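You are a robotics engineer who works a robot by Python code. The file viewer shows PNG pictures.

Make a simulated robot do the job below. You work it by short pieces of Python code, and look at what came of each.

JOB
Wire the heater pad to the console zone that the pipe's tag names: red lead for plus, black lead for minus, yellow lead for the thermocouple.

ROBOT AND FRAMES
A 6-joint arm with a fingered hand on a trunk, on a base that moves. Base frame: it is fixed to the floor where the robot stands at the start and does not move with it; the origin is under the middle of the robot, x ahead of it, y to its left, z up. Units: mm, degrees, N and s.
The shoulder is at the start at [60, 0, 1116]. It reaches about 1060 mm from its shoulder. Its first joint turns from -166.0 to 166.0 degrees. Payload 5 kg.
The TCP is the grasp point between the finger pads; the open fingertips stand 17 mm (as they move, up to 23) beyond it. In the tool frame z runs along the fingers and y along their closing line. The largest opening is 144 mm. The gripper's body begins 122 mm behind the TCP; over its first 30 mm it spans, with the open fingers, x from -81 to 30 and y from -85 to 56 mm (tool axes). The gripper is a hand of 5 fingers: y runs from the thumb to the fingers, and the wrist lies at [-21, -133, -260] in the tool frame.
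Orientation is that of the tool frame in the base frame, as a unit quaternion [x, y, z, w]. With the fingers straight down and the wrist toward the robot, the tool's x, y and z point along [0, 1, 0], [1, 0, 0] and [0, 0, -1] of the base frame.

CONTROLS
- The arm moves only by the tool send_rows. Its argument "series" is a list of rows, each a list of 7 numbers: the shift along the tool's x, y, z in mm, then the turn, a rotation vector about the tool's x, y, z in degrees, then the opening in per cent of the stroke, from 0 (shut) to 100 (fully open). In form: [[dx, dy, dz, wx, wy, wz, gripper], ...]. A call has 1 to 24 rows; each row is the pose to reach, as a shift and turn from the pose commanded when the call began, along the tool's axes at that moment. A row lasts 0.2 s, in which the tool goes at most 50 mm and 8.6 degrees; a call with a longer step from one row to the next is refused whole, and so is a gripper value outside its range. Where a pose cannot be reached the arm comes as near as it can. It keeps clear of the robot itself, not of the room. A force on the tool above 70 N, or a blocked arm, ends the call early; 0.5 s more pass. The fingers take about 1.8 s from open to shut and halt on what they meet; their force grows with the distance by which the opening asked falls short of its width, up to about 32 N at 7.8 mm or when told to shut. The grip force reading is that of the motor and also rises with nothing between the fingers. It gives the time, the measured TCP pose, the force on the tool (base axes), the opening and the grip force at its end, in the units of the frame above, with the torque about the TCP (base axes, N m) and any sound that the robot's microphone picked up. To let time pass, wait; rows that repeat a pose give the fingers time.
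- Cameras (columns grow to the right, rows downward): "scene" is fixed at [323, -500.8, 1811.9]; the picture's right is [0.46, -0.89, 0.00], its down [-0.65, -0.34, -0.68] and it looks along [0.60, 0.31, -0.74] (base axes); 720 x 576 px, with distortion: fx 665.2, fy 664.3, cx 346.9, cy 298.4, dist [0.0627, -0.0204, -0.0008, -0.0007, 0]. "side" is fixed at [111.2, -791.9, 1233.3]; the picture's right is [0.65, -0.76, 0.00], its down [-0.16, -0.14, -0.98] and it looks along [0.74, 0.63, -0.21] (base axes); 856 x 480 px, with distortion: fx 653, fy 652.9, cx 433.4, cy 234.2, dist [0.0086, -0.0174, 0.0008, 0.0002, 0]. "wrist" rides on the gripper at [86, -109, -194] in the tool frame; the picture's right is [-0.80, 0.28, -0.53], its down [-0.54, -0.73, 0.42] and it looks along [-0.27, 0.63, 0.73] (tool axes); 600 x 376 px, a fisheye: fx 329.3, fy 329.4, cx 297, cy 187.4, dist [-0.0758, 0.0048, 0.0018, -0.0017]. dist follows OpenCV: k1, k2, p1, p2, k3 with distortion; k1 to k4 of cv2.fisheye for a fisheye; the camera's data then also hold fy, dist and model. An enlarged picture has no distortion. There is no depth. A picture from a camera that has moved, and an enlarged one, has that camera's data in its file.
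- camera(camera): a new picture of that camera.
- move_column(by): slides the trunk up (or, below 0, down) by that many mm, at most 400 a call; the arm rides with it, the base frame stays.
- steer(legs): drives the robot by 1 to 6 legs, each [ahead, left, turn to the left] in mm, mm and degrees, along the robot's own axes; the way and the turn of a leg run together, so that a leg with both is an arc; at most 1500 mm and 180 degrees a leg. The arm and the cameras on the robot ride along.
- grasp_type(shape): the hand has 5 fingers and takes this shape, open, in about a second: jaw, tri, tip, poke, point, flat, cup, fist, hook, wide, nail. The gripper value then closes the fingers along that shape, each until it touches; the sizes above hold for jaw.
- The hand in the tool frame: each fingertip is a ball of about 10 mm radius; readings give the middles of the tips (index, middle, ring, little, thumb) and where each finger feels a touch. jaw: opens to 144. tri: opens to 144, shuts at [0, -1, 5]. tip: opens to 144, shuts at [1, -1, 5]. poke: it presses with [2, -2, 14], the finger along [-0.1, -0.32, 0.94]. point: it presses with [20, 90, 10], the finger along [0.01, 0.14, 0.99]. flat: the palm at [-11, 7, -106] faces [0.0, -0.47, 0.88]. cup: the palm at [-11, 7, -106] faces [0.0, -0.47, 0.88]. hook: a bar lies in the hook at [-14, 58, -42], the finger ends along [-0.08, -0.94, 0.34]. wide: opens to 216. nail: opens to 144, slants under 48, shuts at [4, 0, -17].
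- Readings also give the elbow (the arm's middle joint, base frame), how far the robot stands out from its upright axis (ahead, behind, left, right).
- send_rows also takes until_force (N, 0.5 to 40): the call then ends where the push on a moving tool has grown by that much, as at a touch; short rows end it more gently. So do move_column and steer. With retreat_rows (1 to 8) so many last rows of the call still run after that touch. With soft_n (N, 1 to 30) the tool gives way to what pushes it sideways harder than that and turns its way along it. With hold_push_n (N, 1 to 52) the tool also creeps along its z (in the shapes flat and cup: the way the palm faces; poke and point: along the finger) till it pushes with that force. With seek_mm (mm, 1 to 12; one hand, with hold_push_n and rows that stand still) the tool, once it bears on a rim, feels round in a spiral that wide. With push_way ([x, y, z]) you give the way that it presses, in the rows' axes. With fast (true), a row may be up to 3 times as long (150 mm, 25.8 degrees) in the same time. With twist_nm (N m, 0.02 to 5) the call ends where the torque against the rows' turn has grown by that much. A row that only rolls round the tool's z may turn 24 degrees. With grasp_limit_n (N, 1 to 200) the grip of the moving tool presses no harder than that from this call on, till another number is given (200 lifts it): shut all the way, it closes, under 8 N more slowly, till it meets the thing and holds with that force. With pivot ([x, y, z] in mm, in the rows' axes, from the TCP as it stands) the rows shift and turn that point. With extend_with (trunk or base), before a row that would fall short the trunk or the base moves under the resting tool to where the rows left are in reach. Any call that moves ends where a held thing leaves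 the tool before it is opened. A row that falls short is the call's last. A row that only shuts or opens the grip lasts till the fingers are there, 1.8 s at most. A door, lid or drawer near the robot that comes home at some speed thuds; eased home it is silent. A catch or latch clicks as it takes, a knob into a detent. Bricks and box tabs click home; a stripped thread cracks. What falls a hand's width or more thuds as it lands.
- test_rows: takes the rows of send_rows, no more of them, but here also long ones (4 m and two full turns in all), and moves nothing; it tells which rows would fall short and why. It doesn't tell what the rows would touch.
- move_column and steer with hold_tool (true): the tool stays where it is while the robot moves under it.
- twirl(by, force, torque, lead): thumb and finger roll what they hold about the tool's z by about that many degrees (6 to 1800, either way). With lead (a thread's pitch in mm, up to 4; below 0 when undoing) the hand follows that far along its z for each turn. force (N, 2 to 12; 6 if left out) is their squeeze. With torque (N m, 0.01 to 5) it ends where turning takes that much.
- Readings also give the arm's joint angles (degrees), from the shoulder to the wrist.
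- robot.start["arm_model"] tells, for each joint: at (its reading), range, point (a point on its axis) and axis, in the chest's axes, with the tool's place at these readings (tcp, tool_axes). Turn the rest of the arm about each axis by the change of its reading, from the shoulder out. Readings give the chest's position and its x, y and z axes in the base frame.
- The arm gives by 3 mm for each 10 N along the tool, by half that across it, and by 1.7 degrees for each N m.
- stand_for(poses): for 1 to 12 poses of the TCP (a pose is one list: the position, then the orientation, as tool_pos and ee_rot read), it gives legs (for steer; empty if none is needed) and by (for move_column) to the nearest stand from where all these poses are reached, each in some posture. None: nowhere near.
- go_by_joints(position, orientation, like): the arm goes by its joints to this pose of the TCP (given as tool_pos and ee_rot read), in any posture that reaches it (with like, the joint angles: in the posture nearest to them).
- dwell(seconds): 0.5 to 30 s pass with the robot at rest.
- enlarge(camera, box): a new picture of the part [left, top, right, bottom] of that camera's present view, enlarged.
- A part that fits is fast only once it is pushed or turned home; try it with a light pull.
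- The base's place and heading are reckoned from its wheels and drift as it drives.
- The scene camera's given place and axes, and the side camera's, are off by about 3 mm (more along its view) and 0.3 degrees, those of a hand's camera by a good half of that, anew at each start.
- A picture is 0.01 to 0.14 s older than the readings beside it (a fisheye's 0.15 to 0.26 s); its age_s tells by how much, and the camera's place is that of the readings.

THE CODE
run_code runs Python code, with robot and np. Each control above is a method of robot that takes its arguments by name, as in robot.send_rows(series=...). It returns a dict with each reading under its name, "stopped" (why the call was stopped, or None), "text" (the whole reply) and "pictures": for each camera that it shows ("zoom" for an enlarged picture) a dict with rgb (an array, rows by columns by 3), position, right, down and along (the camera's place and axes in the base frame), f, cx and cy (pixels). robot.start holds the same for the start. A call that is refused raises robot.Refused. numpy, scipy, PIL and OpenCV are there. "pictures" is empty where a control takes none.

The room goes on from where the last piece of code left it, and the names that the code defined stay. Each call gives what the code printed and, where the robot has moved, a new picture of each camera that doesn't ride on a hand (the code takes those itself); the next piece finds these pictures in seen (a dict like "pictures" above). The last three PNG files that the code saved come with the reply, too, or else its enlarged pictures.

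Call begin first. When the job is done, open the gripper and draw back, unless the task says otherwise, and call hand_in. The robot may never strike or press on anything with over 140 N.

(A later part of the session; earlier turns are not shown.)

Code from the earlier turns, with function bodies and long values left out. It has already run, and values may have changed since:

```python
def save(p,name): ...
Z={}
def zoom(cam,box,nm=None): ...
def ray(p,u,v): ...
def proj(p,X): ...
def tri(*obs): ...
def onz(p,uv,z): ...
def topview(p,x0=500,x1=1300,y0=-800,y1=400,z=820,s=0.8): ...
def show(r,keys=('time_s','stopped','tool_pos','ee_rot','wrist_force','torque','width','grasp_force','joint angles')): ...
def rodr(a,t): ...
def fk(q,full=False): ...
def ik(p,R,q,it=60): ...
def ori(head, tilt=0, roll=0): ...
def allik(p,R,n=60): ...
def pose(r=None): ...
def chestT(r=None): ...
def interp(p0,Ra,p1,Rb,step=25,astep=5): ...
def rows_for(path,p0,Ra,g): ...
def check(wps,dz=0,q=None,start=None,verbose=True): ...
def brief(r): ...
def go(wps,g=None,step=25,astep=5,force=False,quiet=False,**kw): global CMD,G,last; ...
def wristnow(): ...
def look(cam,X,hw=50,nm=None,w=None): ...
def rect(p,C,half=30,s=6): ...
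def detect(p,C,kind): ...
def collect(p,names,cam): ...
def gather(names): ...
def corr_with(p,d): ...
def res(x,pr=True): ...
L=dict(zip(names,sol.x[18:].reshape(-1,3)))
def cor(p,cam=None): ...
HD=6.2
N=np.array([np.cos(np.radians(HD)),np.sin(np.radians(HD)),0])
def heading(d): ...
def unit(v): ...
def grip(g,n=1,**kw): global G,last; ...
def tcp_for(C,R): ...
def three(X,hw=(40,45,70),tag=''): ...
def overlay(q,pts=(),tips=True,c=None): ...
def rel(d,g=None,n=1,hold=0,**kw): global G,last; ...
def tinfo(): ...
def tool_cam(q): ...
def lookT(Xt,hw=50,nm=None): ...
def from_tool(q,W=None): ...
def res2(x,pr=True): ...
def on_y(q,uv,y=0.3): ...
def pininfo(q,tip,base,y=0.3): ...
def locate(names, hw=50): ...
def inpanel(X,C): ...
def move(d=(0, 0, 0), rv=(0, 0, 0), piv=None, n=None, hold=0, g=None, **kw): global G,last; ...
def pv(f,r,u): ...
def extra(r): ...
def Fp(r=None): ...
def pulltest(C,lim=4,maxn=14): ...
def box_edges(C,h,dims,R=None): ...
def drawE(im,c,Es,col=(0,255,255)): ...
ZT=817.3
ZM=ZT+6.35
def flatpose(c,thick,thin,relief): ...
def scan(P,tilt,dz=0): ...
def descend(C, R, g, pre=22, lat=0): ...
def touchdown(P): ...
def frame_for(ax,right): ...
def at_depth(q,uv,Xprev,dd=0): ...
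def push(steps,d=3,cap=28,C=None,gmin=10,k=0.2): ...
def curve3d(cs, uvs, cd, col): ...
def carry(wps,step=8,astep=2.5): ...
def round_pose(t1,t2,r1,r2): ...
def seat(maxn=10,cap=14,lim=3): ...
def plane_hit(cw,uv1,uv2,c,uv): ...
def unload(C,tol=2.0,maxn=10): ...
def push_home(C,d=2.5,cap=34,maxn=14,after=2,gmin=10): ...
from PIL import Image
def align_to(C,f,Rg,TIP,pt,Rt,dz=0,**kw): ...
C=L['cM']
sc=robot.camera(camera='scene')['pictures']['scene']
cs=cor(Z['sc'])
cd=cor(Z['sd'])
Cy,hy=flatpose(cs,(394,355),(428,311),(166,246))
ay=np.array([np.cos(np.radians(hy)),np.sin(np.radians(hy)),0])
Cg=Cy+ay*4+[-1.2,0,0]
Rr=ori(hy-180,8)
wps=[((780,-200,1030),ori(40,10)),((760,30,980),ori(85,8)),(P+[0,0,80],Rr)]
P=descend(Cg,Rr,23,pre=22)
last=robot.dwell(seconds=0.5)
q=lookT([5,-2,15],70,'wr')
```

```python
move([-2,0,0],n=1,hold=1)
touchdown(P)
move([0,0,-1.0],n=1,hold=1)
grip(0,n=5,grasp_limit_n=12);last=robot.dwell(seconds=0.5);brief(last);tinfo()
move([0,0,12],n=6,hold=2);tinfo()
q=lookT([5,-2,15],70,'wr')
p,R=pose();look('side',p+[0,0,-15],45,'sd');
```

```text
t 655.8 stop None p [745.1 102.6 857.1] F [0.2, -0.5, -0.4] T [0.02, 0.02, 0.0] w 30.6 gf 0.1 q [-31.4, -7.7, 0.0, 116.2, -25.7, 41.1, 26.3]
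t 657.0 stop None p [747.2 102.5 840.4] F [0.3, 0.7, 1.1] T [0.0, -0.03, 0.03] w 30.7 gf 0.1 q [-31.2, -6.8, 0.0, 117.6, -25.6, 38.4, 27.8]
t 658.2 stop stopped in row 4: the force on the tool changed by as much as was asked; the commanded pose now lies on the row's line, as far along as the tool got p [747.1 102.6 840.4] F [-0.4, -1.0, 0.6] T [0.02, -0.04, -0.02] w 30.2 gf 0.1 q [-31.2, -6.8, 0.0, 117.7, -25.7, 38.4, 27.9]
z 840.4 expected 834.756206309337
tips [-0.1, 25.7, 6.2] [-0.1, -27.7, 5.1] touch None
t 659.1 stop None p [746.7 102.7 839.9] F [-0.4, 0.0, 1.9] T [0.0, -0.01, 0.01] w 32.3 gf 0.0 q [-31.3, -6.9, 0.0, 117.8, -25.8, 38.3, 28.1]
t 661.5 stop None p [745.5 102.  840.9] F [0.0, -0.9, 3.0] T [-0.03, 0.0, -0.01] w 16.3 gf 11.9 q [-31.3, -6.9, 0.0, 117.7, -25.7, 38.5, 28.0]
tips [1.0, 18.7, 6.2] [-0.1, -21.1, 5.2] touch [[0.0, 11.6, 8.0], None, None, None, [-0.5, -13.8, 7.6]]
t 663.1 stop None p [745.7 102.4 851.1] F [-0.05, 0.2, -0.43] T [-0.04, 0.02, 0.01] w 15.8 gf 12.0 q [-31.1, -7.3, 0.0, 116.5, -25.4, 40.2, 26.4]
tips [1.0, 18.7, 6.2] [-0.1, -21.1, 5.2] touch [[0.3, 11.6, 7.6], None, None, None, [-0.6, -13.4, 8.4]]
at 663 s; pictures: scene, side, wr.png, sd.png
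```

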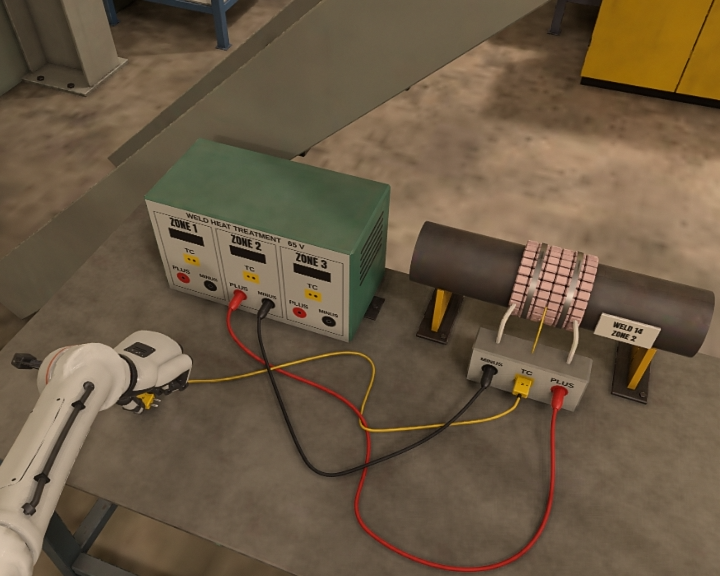

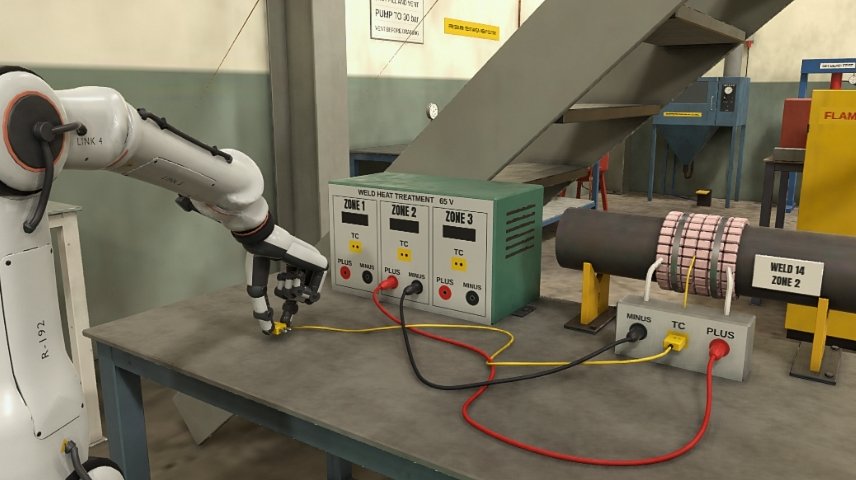

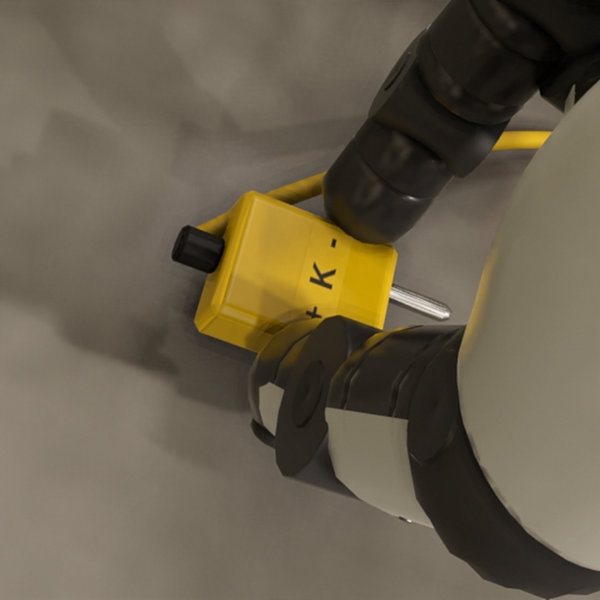

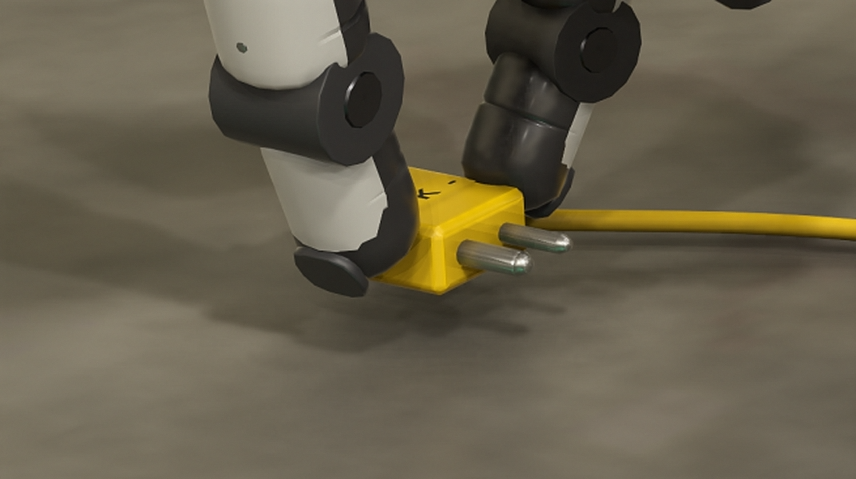

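```python
z=pose()[0][2];wps=[]
for k,h in enumerate([70,40,10,-18]):
    B=np.array([741+3*(k+1),131-1.5*(k+1),z]);n_=np.array([np.cos(np.radians(h)),np.sin(np.radians(h)),0]);wps.append((B-n_*28,ori(h,8)))
print(check(wps))
carry(wps,step=6,astep=2.5)
q=lookT([5,-2,15],70,'wr')
p,R=pose();look('side',p+[0,0,-15],45,'sd');look('scene',p+[0,0,-15],60,'sc');
```

```text
[734.42 103.19 851.1 ] [-41.11  -5.01   0.   114.22 -53.35  59.7   66.55] smin 77 maxstep 8 True
   [725.55 110.   851.1 ] [-48.03   4.62   0.   103.67 -65.28  88.09  86.81] smin 77 maxstep 4 True
   [722.43 121.64 851.1 ] [-49.13  17.64   0.    87.21 -71.32 116.03  96.02] smin 77 maxstep 4 True
   [726.37 133.65 851.1 ] [-46.39  30.49   0.    68.71 -80.16 144.48  97.06] smin 55 maxstep 5 True
(True, np.float64(55.348763337472484), array([-46.39,  30.49,   0.  ,  68.71, -80.16, 144.48,  97.06]))
t 665.8 stop None p [734.3 104.5 852.9] F [-0.1, 0.3, -0.9] T [-0.01, 0.03, -0.01] w 15.8 gf 12.2 q [-41.3, -5.1, 0.0, 114.1, -53.4, 59.8, 66.6]
tips [1.0, 18.7, 6.2] [-0.1, -21.1, 5.2] touch [[-0.4, 12.3, 7.6], None, None, None, [0.2, -12.7, 8.8]]
t 668.6 stop None p [725.  108.1 849.4] F [0.1, 0.0, -0.4] T [-0.04, 0.0, 0.0] w 15.8 gf 11.6 q [-48.1, 4.4, 0.0, 104.1, -65.4, 87.7, 86.9]
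tips [1.0, 18.7, 6.2] [-0.1, -21.1, 5.2] touch [[-0.3, 11.5, 8.4], None, None, None, [0.0, -13.6, 8.1]]
t 671.6 stop None p [722.7 122.9 852.4] F [0.5, 0.3, -0.4] T [0.0, 0.02, -0.01] w 15.8 gf 12.2 q [-49.2, 17.8, 0.0, 86.7, -71.3, 116.4, 95.9]
tips [1.0, 18.7, 6.2] [-0.1, -21.1, 5.2] touch [[0.1, 12.3, 7.9], None, None, None, [0.7, -12.7, 7.5]]
t 674.3 stop None p [727.6 135.6 849.5] F [-0.1, 0.1, 0.3] T [0.01, 0.04, 0.03] w 16.0 gf 12.2 q [-46.4, 30.7, 0.0, 68.5, -80.2, 144.6, 97.0]
tips [1.0, 18.7, 6.2] [-0.1, -20.1, 5.5] touch [[-0.4, 11.1, 7.9], None, None, None, [0.1, -13.7, 7.5]]
at 674 s; pictures: scene, side, wr.png, sd.png, sc.png
```

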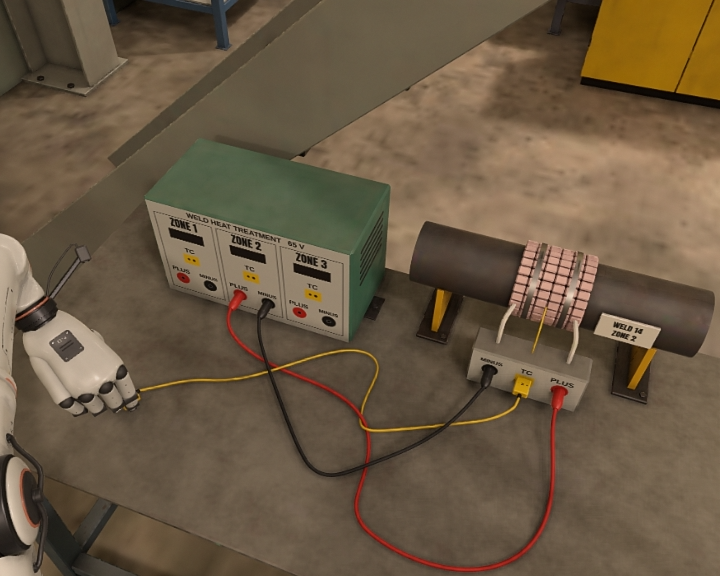

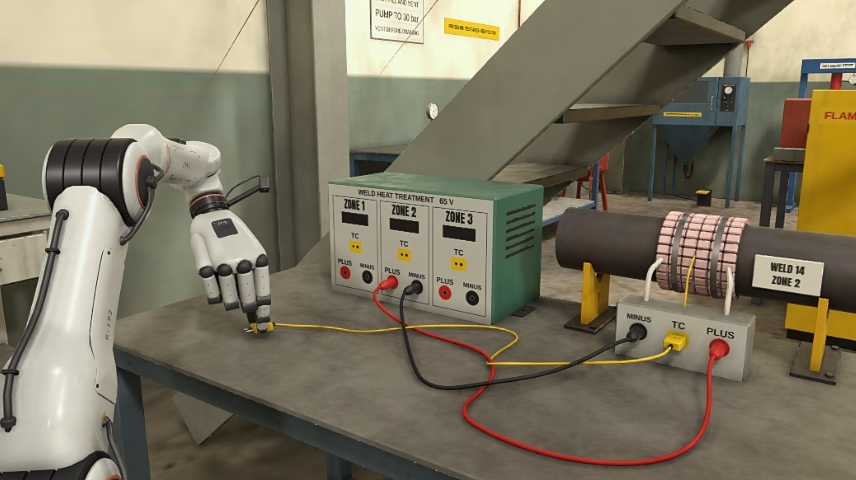

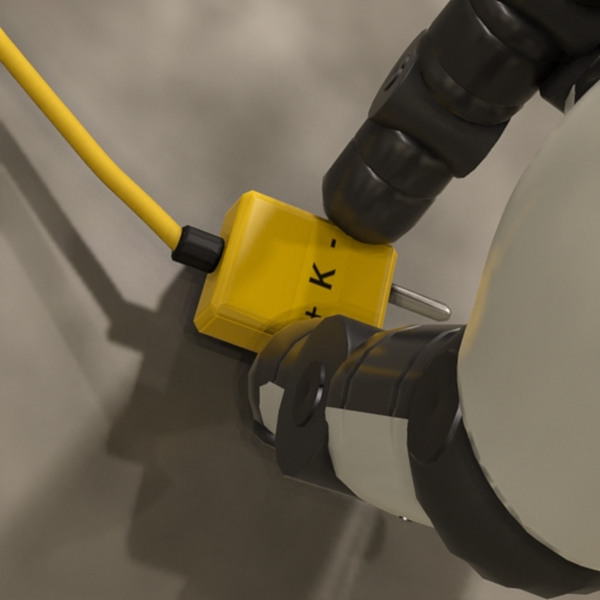

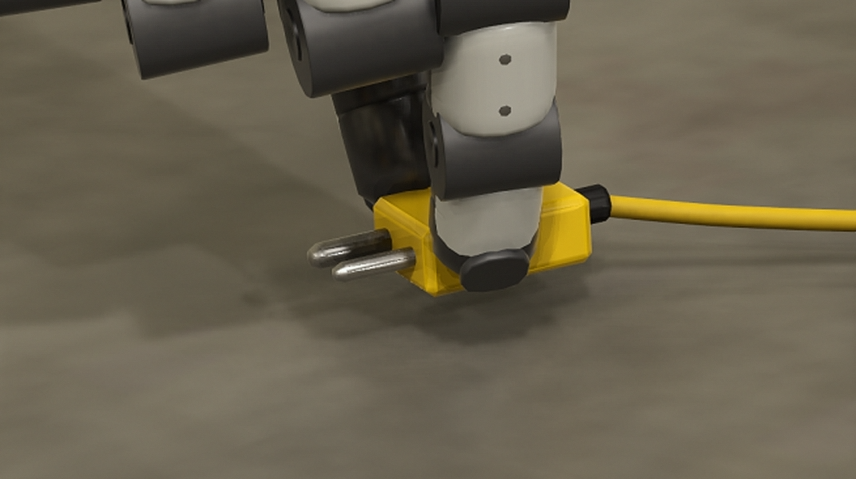

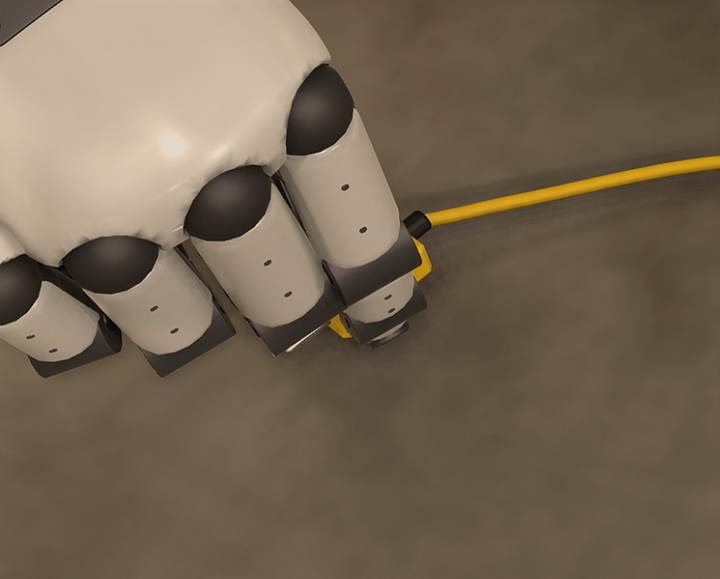

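```python
z=pose()[0][2]
w_=[((722,132,z),ori(-32,8))];print(check(w_))
carry(w_,step=6,astep=2)
move([0,0,-13],n=13,until_force=2.5);tinfo()
grip(0,n=1,grasp_limit_n=3)
grip(23,n=4);brief(last)
last=robot.dwell(seconds=1.5)
q=lookT([5,-2,15],70,'wr')
move([0,0,50],n=6)
last=robot.dwell(seconds=2)
look('side',(722,132,830),45,'sd');q=lookT([10,-2,60],70,'wr2')
```

```text
[722.  132.  849.5] [-44.2   34.63   0.    62.46 -86.9  159.84  95.28] smin 32 maxstep 4 True
(True, np.float64(32.15480094660229), array([-44.2 ,  34.63,   0.  ,  62.46, -86.9 , 159.84,  95.28]))
t 676.2 stop None p [722.4 129.  848.9] F [-0.2, 0.7, 0.0] T [0.01, -0.02, -0.04] w 16.0 gf 12.2 q [-44.2, 33.6, 0.0, 64.0, -84.4, 157.1, 97.9]
tips [1.0, 18.7, 6.2] [-0.1, -20.1, 5.5] touch [[0.2, 12.0, 8.8], None, None, None, [0.3, -13.2, 8.2]]
t 679.0 stop stopped in row 12: the force on the tool changed by as much as was asked; the commanded pose now lies on the row's line, as far along as the tool got p [720.8 130.6 840.3] F [0.0, -0.4, 1.7] T [0.01, -0.02, 0.0] w 16.1 gf 12.0 q [-44.2, 33.7, 0.0, 65.0, -81.5, 154.1, 100.9]
tips [1.0, 18.7, 6.2] [0.2, -19.3, 4.0] touch [[-0.6, 14.0, 7.5], None, None, None, [0.4, -13.5, 8.4]]
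t 681.6 stop None p [720.6 128.9 840.8] F [0.12, -0.11, 0.19] T [0.0, -0.01, 0.02] w 36.1 gf 0.0 q [-44.2, 33.5, 0.0, 65.3, -81.3, 153.8, 101.2]
t 684.4 stop None p [720.9 128.9 865.8] F [-0.1, -0.5, -0.1] T [0.06, -0.03, -0.02] w 36.1 gf 0.1 q [-44.1, 33.3, 0.0, 62.2, -91.3, 164.2, 90.6]
at 686 s; pictures: scene, side, wr.png, sd.png, wr2.png
```

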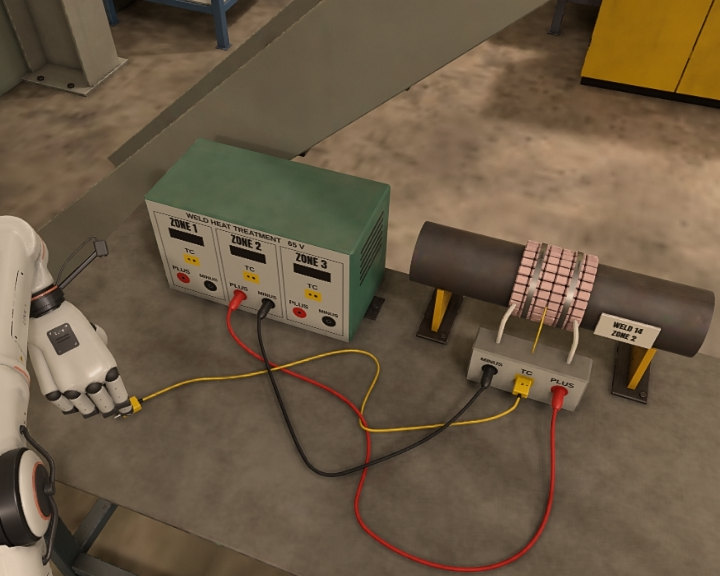

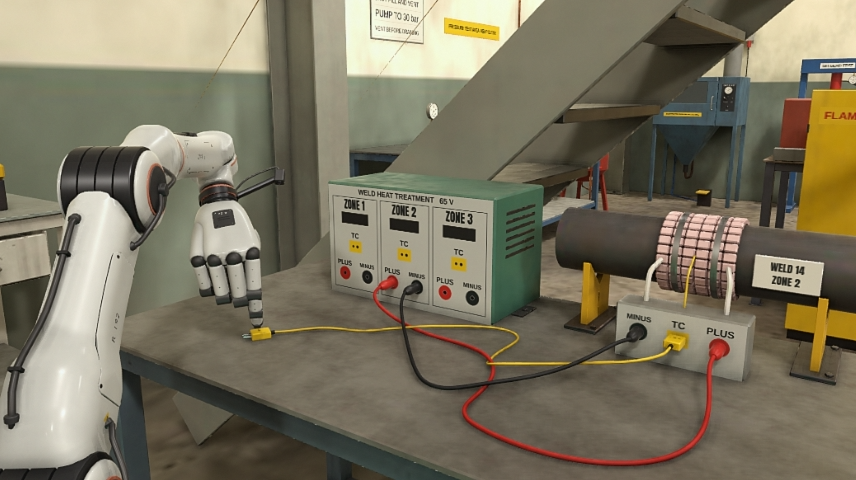

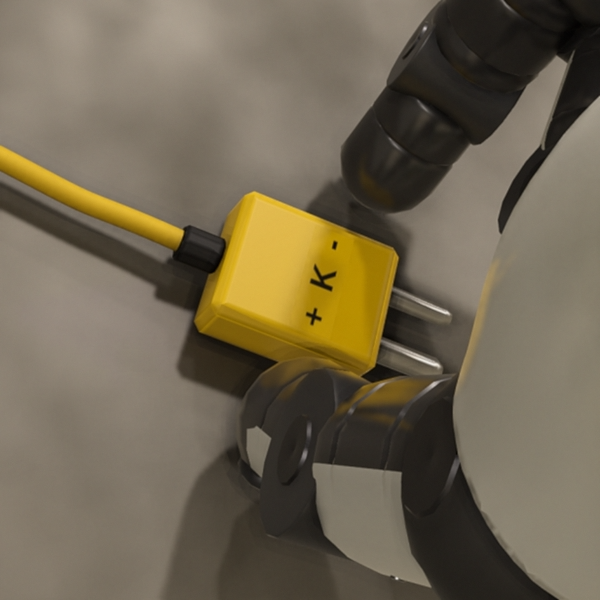

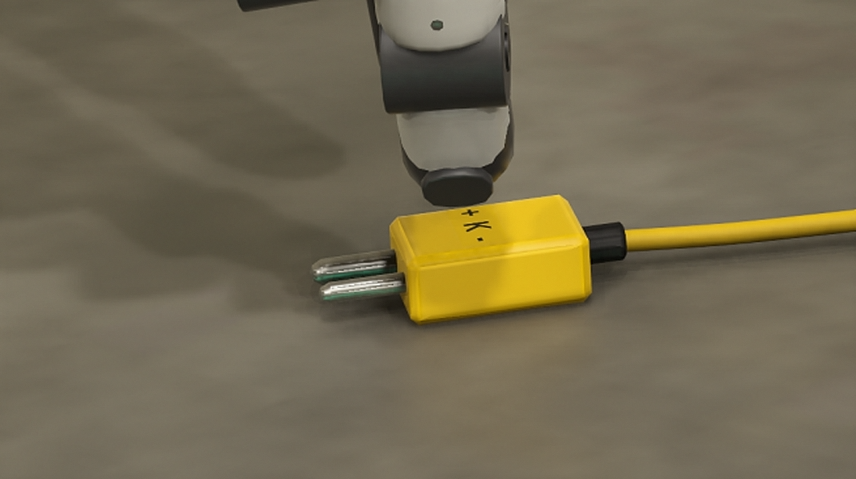

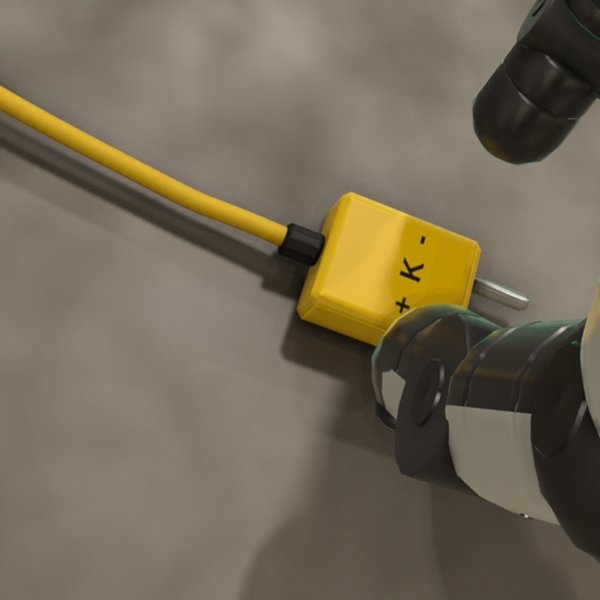

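```python
p,R=pose()
wps=[(p+[0,0,12],ori(-18,8)),(p+[0,-10,60],ori(20,8)),((740,60,960),ori(80,15))]
print(check(wps))
go(wps,force=True)
go([((760,-150,1000),ori(90,20))])
look('scene',(720,130,825),40,'sc');look('side',(720,130,825),40,'sd');
```

```text
[720.8 129.3 878. ] [-46.45  29.1    0.    67.01 -85.91 151.01  90.52] smin 30 maxstep 4 True
   [720.8 119.3 926. ] [-49.57  12.04   0.    84.05 -75.88 118.9   81.71] smin 30 maxstep 3 True
   [740.  60. 960.] [-28.6  -15.36   0.   109.92 -31.48  56.83  35.12] smin 30 maxstep 7 True
(True, np.float64(30.04511721383394), array([-28.6 , -15.36,   0.  , 109.92, -31.48,  56.83,  35.12]))
t 691.9 stop None p [739.7  58.6 960.5] F [-1.3, -0.2, 0.6] T [0.0, 0.01, 0.0] w 36.1 gf 0.1 q [-28.7, -15.7, 0.0, 110.2, -31.5, 56.7, 35.4]
t 694.8 stop None p [ 761.1 -149.   998.2] F [-0.1, 0.0, -0.1] T [0.02, -0.01, 0.01] w 36.1 gf 0.0 q [13.6, -15.1, 0.0, 105.7, 10.3, 68.3, -34.2]
at 695 s; pictures: scene, side, sc.png, sd.png
```

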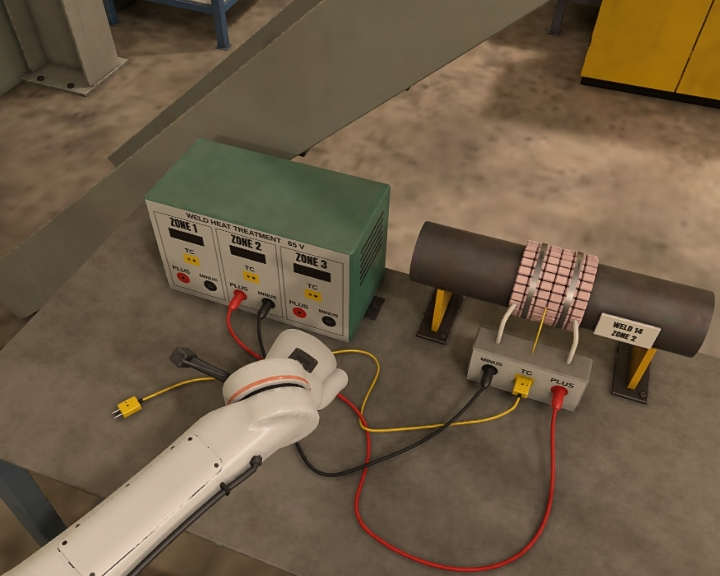

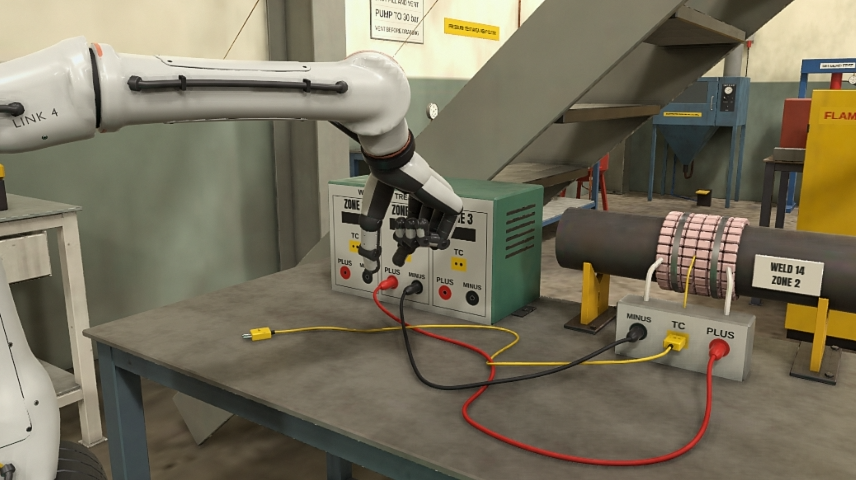

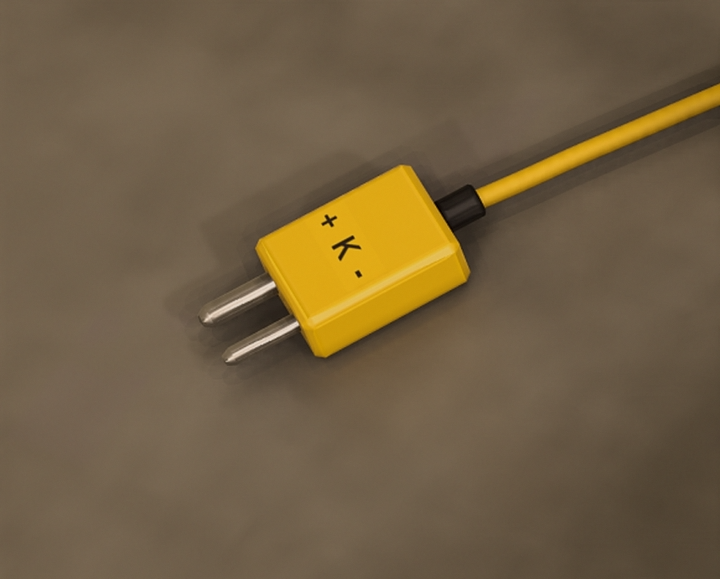

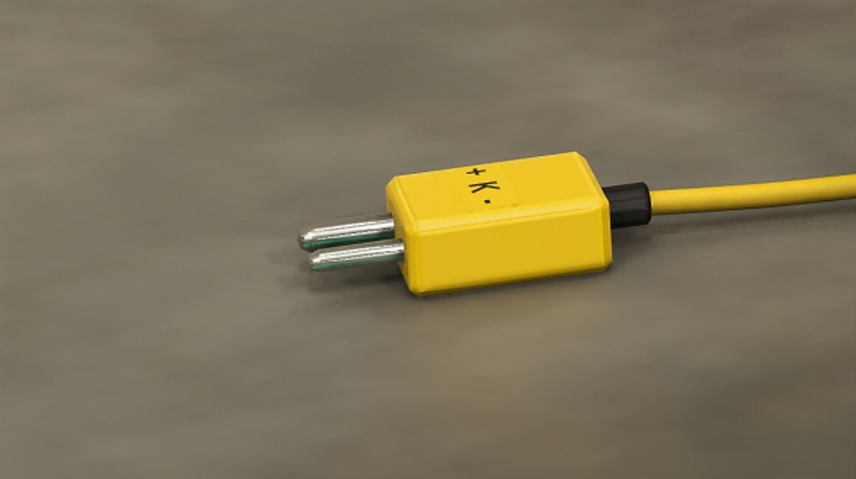

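```python
cs=cor(Z['sc']);cd=cor(Z['sd'])
Cy,hy=flatpose(cs,(202,319),(226,360),(481,199));print(Cy,hy)
ay=np.array([np.cos(np.radians(hy)),np.sin(np.radians(hy)),0])
Cg=Cy-ay*4+[-1.5,0,0];Rf=ori(hy,30)
P=tcp_for(np.r_[Cg[:2],ZT+13],Rf)
wps=[((740,30,960),ori(125,28)),(P+[0,0,80],Rf)]
print(check(wps+[(P,Rf)]))
go(wps[:1],g=23)
P=descend(Cg,Rf,23,pre=22)
last=robot.dwell(seconds=0.5);brief(last);tinfo()
q=lookT([8,-2,18],70,'wr')
Image.fromarray(overlay(q,[Cy+[0,0,6.35],Cy+ay*30])).save('wr.png')
look('side',np.r_[Cy[:2],835],45,'sd');
```

```text
pins [704.68 145.78 823.65] [699.69 135.6  823.65] 11.333179616839649 len 54.699148883670944 heading 153.5331029371992 thick on right: True
[729.04 127.32 823.65] 153.5331029371992
   [740.  30. 960.] [ -1.77  -3.     0.   101.63  22.4   78.58 -59.19] smin 112 maxstep 3 True
   [733.13 124.54 914.2 ] [-12.27  15.09   0.    87.3   19.58  93.07 -79.66] smin 112 maxstep 3 True
   [733.13 124.54 834.2 ] [-12.28  17.85   0.    94.98  25.29  84.16 -84.25] smin 112 maxstep 2 True
(True, np.float64(111.6987196524701), array([-12.28,  17.85,   0.  ,  94.98,  25.29,  84.16, -84.25]))
t 696.9 stop None p [738.7  27.6 961.3] F [-0.9, 0.2, 0.4] T [0.02, -0.03, 0.0] w 36.1 gf 0.1 q [-1.6, -3.3, 0.0, 101.8, 22.0, 79.2, -59.8]
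t 698.5 stop None p [733.9 125.4 893.8] F [0.0, -0.5, -0.4] T [0.05, -0.01, -0.02] w 36.1 gf 0.1 q [-12.5, 15.4, 0.0, 89.8, 21.0, 90.2, -80.0]
t 700.7 stop None p [733.8 126.9 855.5] F [0.07, -0.06, -0.1] T [-0.02, 0.02, -0.02] w 36.1 gf 0.0 q [-12.5, 16.7, 0.0, 93.5, 24.0, 85.9, -82.7]
tips [-0.6, 26.8, 6.6] [0.3, -28.5, 3.4] touch None
at 701 s; pictures: scene, side, wr.png, sd.png
```

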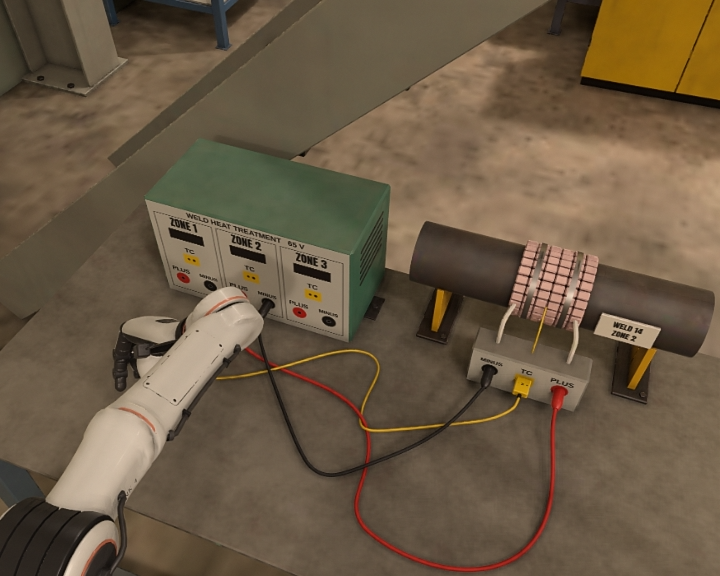

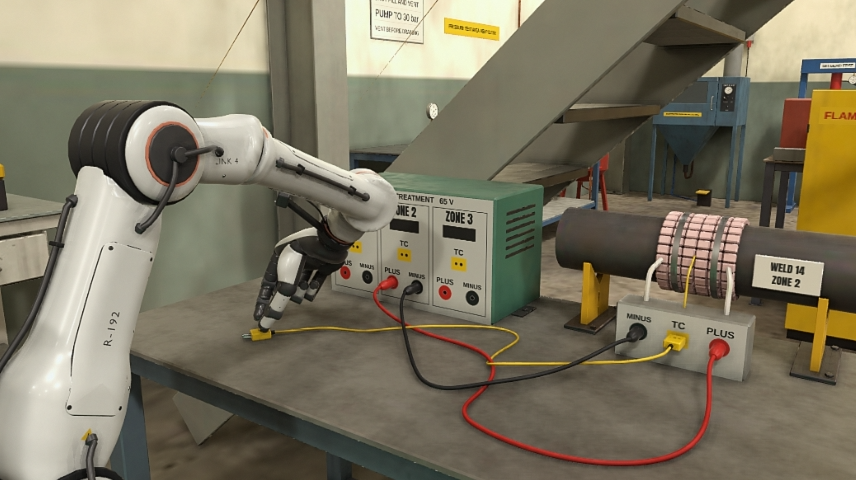

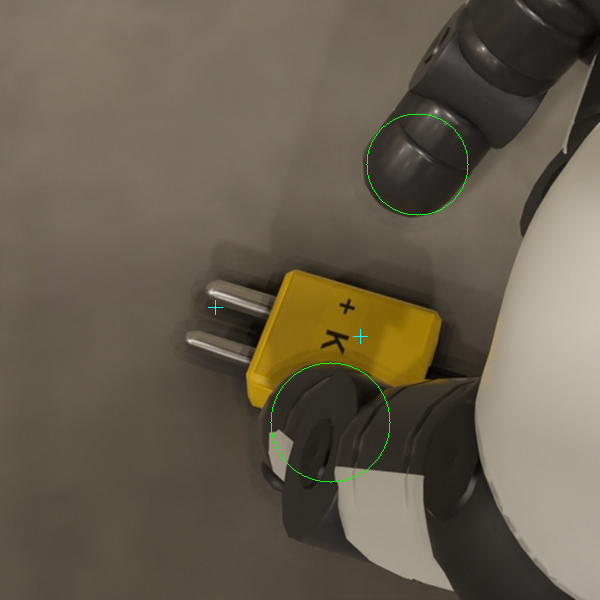

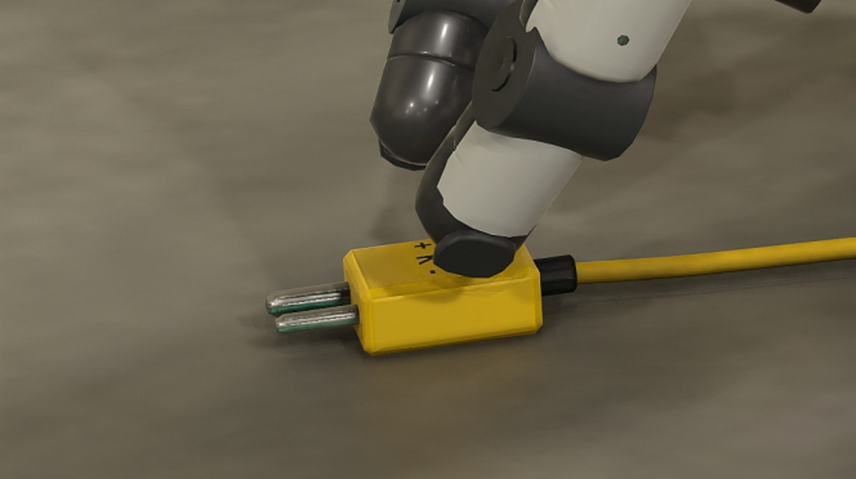

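```python
c=from_tool(Z['wr']);a1,a2=onz(c,(208,287),ZM+0.5),onz(c,(187,338),ZM+0.5);b1,b2=onz(c,(272,307),ZM+.5),onz(c,(251,355),ZM+.5)
m=(a1+a2)/2;d=unit(m-(b1+b2)/2);e1,e2=onz(c,(292,270),830),onz(c,(436,310),830)
print(m,np.linalg.norm(a1-a2),heading(d),heading(unit(e1-e2)))
p,R=pose();hh=heading(R[:,0]);print(hh)
Cw=m-ay*30.5-ay*4;cur=p+R@np.array([0,-0.9,5]);d_=np.r_[(Cw-cur)[:2],0];print(d_)
move(d_,n=2,hold=1)
touchdown(P)
move([0,0,-1.5],n=1,hold=1)
grip(0,n=5,grasp_limit_n=13);last=robot.dwell(seconds=0.5);brief(last);tinfo()
move([0,0,14],n=7,hold=2);tinfo()
q=lookT([12,-2,15],50,'wr')
p,R=pose();look('side',p+[0,0,-15],40,'sd');
```

```text
[697.66 139.83 824.15] 11.47583564725147 154.48901282089363 154.78248922986216
153.53895661275962
[-2.62 -2.75  0.  ]
t 701.4 stop None p [731.7 123.7 855.7] F [0.2, 0.0, 0.1] T [0.0, 0.02, 0.0] w 36.1 gf 0.1 q [-12.3, 16.1, 0.0, 94.3, 24.0, 85.9, -83.1]
t 702.6 stop None p [730.1 124.3 842.9] F [-0.3, 0.1, 0.0] T [0.01, 0.03, 0.01] w 36.1 gf 0.0 q [-12.3, 16.6, 0.0, 95.6, 25.0, 84.4, -83.9]
t 704.4 stop stopped in row 7: the force on the tool changed by as much as was asked; the commanded pose now lies on the row's line, as far along as the tool got p [732.4 124.2 839.3] F [-0.1, -0.8, 0.7] T [-0.07, 0.02, 0.01] w 33.5 gf 0.1 q [-12.2, 17.0, 0.0, 95.5, 25.0, 84.3, -84.1]
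z 839.3 expected 834.1971143170299
tips [-0.6, 26.8, 6.6] [-0.6, -28.2, 4.6] touch [None, None, None, None, [-8.1, -29.5, 17.2]]
t 705.3 stop None p [730.5 121.3 838.2] F [1.0, -0.4, 2.7] T [-0.05, 0.03, 0.02] w 36.3 gf 1.8 q [-12.2, 16.9, 0.0, 95.7, 25.0, 84.2, -84.1]
t 707.5 stop None p [730.3 121.6 838.2] F [0.22, -0.48, 2.24] T [-0.03, 0.01, 0.03] w 23.7 gf 13.0 q [-12.2, 16.9, 0.0, 95.8, 25.2, 84.1, -84.2]
tips [0.5, 20.5, 4.5] [0.8, -21.7, 4.1] touch [[-0.5, 12.0, 6.1], None, None, None, [0.3, -13.4, 5.1]]
t 709.3 stop None p [730.4 123.5 850.4] F [-0.11, 0.09, -0.05] T [-0.01, -0.01, -0.02] w 23.8 gf 6.2 q [-12.3, 16.2, 0.0, 94.8, 24.3, 85.5, -83.3]
tips [0.5, 20.5, 4.5] [0.2, -21.6, 3.6] touch [[0.6, 12.1, 6.0], None, None, None, [-0.9, -12.8, 5.5]]
at 709 s; pictures: scene, side, wr.png, sd.png
```

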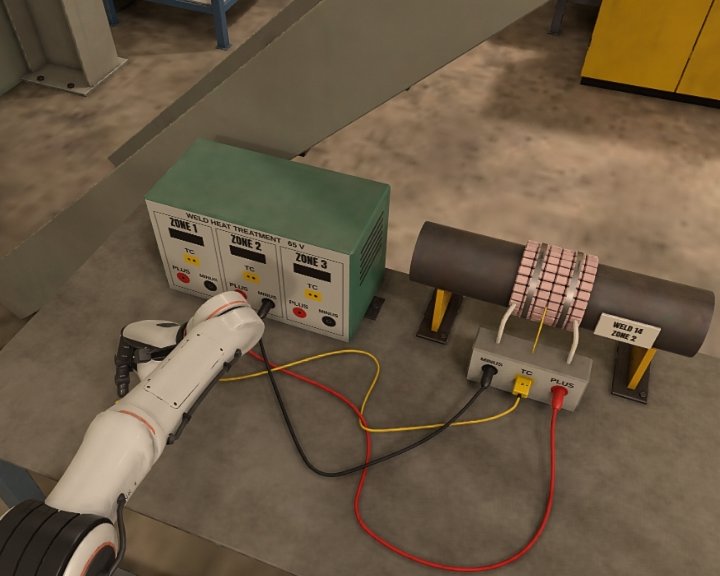

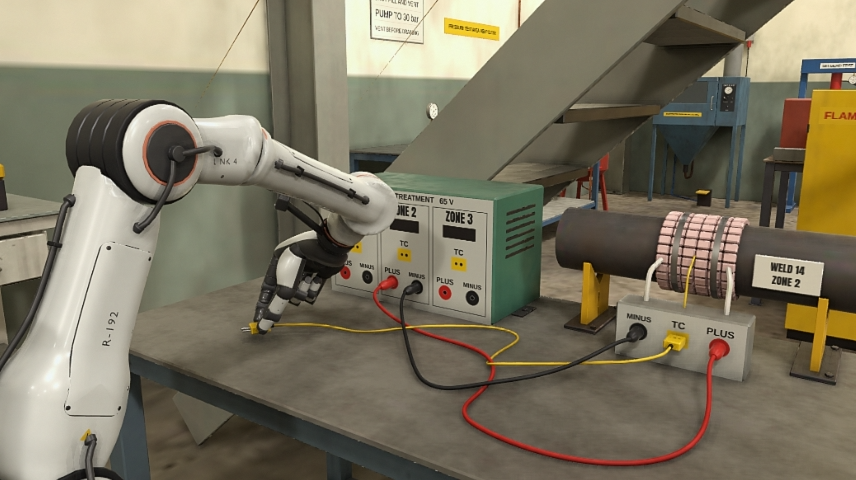

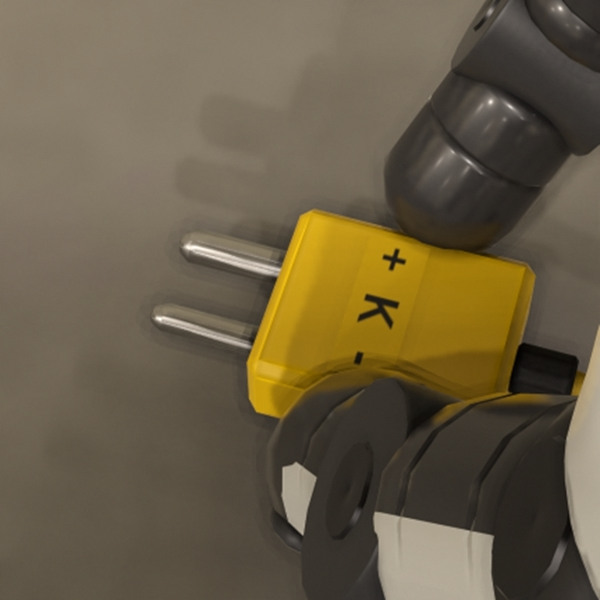

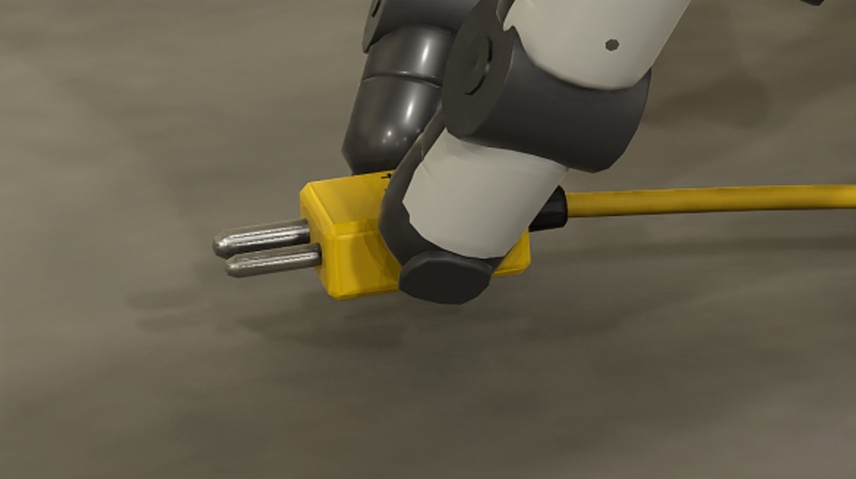

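```python
C=L['cT']+[0,0,0.3]
Ppre=C-N*80+[0,0,12]
wps=[((765,150,856),ori(125,30)),((810,155,860),ori(95,30)),((855,135,872),ori(65,30)),((895,95,900),ori(35,30)),(Ppre,ori(HD,31))]
print(check(wps))
carry(wps[:3],step=7,astep=2.5)
q=lookT([12,-2,15],60,'wr')
```

```text
[765. 150. 856.] [-15.37   6.97   0.   105.91  36.08  56.3  -53.57] smin 103 maxstep 4 True
   [810. 155. 860.] [-22.58   1.48   0.   111.72  21.93  28.29  -1.56] smin 53 maxstep 10 True
   [855. 135. 872.] [-30.7    2.56   0.   108.74 -42.55  33.45  81.45] smin 47 maxstep 12 True
   [895.  95. 900.] [-35.31  10.2    0.    95.6  -64.81  64.6  104.38] smin 47 maxstep 5 True
   [935.64  44.93 935.2 ] [-34.57  23.77   0.    72.8  -76.74  97.16 106.06] smin 47 maxstep 4 True
(True, np.float64(46.82270343093386), array([-34.57,  23.77,   0.  ,  72.8 , -76.74,  97.16, 106.06]))
t 712.2 stop None p [765.2 149.5 856.5] F [0.2, -0.6, -0.6] T [0.0, -0.01, -0.03] w 22.8 gf 6.3 q [-15.3, 7.2, 0.0, 105.6, 36.0, 56.6, -53.8]
tips [0.5, 20.5, 4.5] [0.8, -22.4, 4.0] touch [[0.1, 12.5, 5.9], None, None, None, [-0.8, -12.6, 7.0]]
t 715.3 stop None p [809.  154.  860.1] F [0.9, -0.1, 0.2] T [-0.03, 0.01, 0.0] w 19.8 gf 6.2 q [-22.6, 1.6, 0.0, 111.6, 21.6, 28.1, -1.1]
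tips [0.9, 20.0, 6.0] [0.4, -21.1, 4.5] touch [[-1.5, 12.4, 6.6], None, None, None, [0.2, -13.9, 6.8]]
t 718.1 stop None p [855.1 135.7 872.5] F [-0.4, 0.8, -0.9] T [0.01, 0.03, 0.04] w 19.7 gf 6.0 q [-30.5, 3.0, 0.0, 108.2, -41.6, 33.2, 80.6]
tips [0.9, 20.0, 6.0] [0.8, -21.9, 4.3] touch [[-1.0, 12.1, 6.2], None, None, None, [-1.0, -12.5, 7.4]]
at 718 s; pictures: scene, side, wr.png
```

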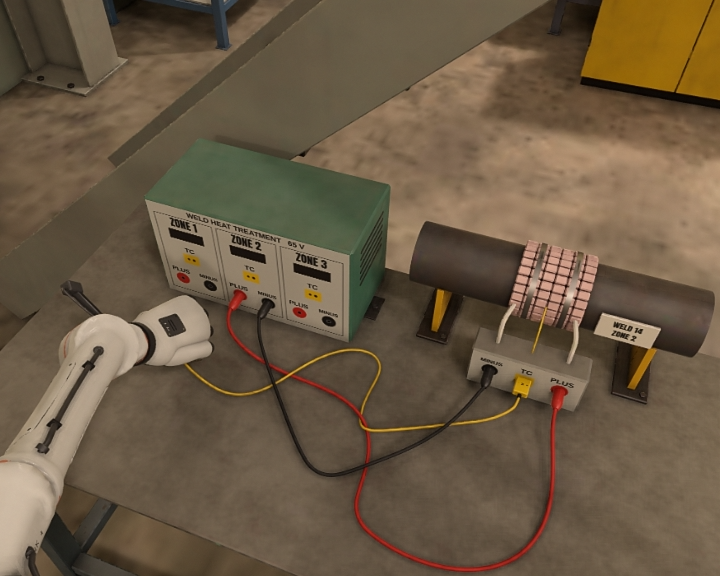

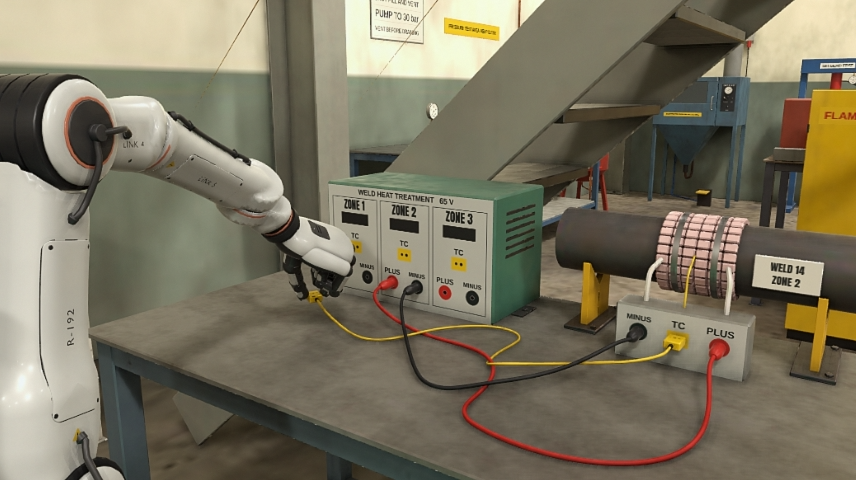

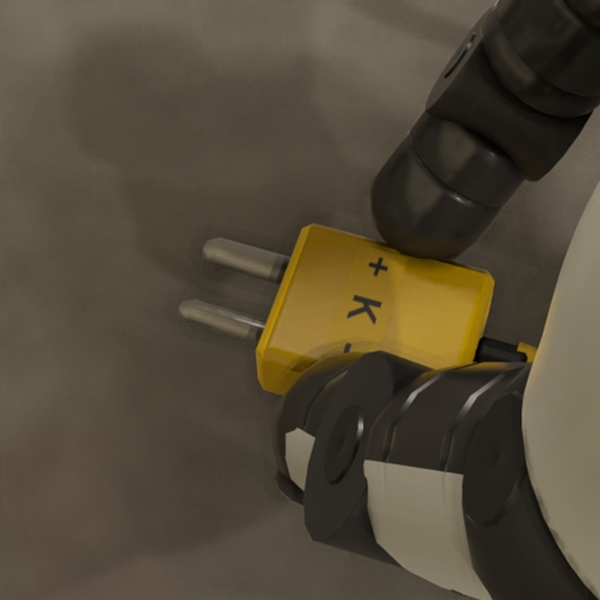

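```python
carry(wps[3:],step=7,astep=2.5)
last=robot.dwell(seconds=0.6);tinfo()
pt,Rt=locate(['cT','c3T','c3P','c3M'])
look('scene',C-N*45,35,'sc');look('side',C-N*55,45,'sd');q=lookT([14,-2,18],45,'wr')
```

```text
t 721.0 stop None p [894.7  95.7 899.3] F [1.1, -0.7, -0.4] T [-0.03, -0.01, 0.0] w 20.4 gf 6.0 q [-35.6, 10.7, 0.0, 95.2, -65.2, 65.2, 104.6]
tips [0.9, 20.0, 6.0] [0.1, -20.6, 4.2] touch [[-1.7, 11.8, 7.0], None, None, None, [-0.7, -13.6, 6.9]]
t 723.8 stop None p [934.7  44.1 932.8] F [-0.8, -0.6, 0.1] T [-0.01, 0.02, -0.02] w 19.6 gf 5.8 q [-34.4, 23.6, 0.0, 73.1, -76.1, 96.5, 106.2]
tips [1.5, 18.8, 5.7] [1.0, -21.4, 3.3] touch [[-1.3, 12.5, 7.5], None, None, None, [-0.7, -12.4, 8.1]]
tips [1.5, 18.8, 5.7] [1.0, -21.4, 3.3] touch [[-1.6, 12.5, 7.6], None, None, None, [-1.0, -12.2, 8.1]]
locate dp [0.77 0.67 0.5 ] [('cT', np.float64(0.05)), ('c3T', np.float64(0.12)), ('c3P', np.float64(0.13)), ('c3M', np.float64(0.09))]
at 724 s; pictures: scene, side, sc.png, sd.png, wr.png
```

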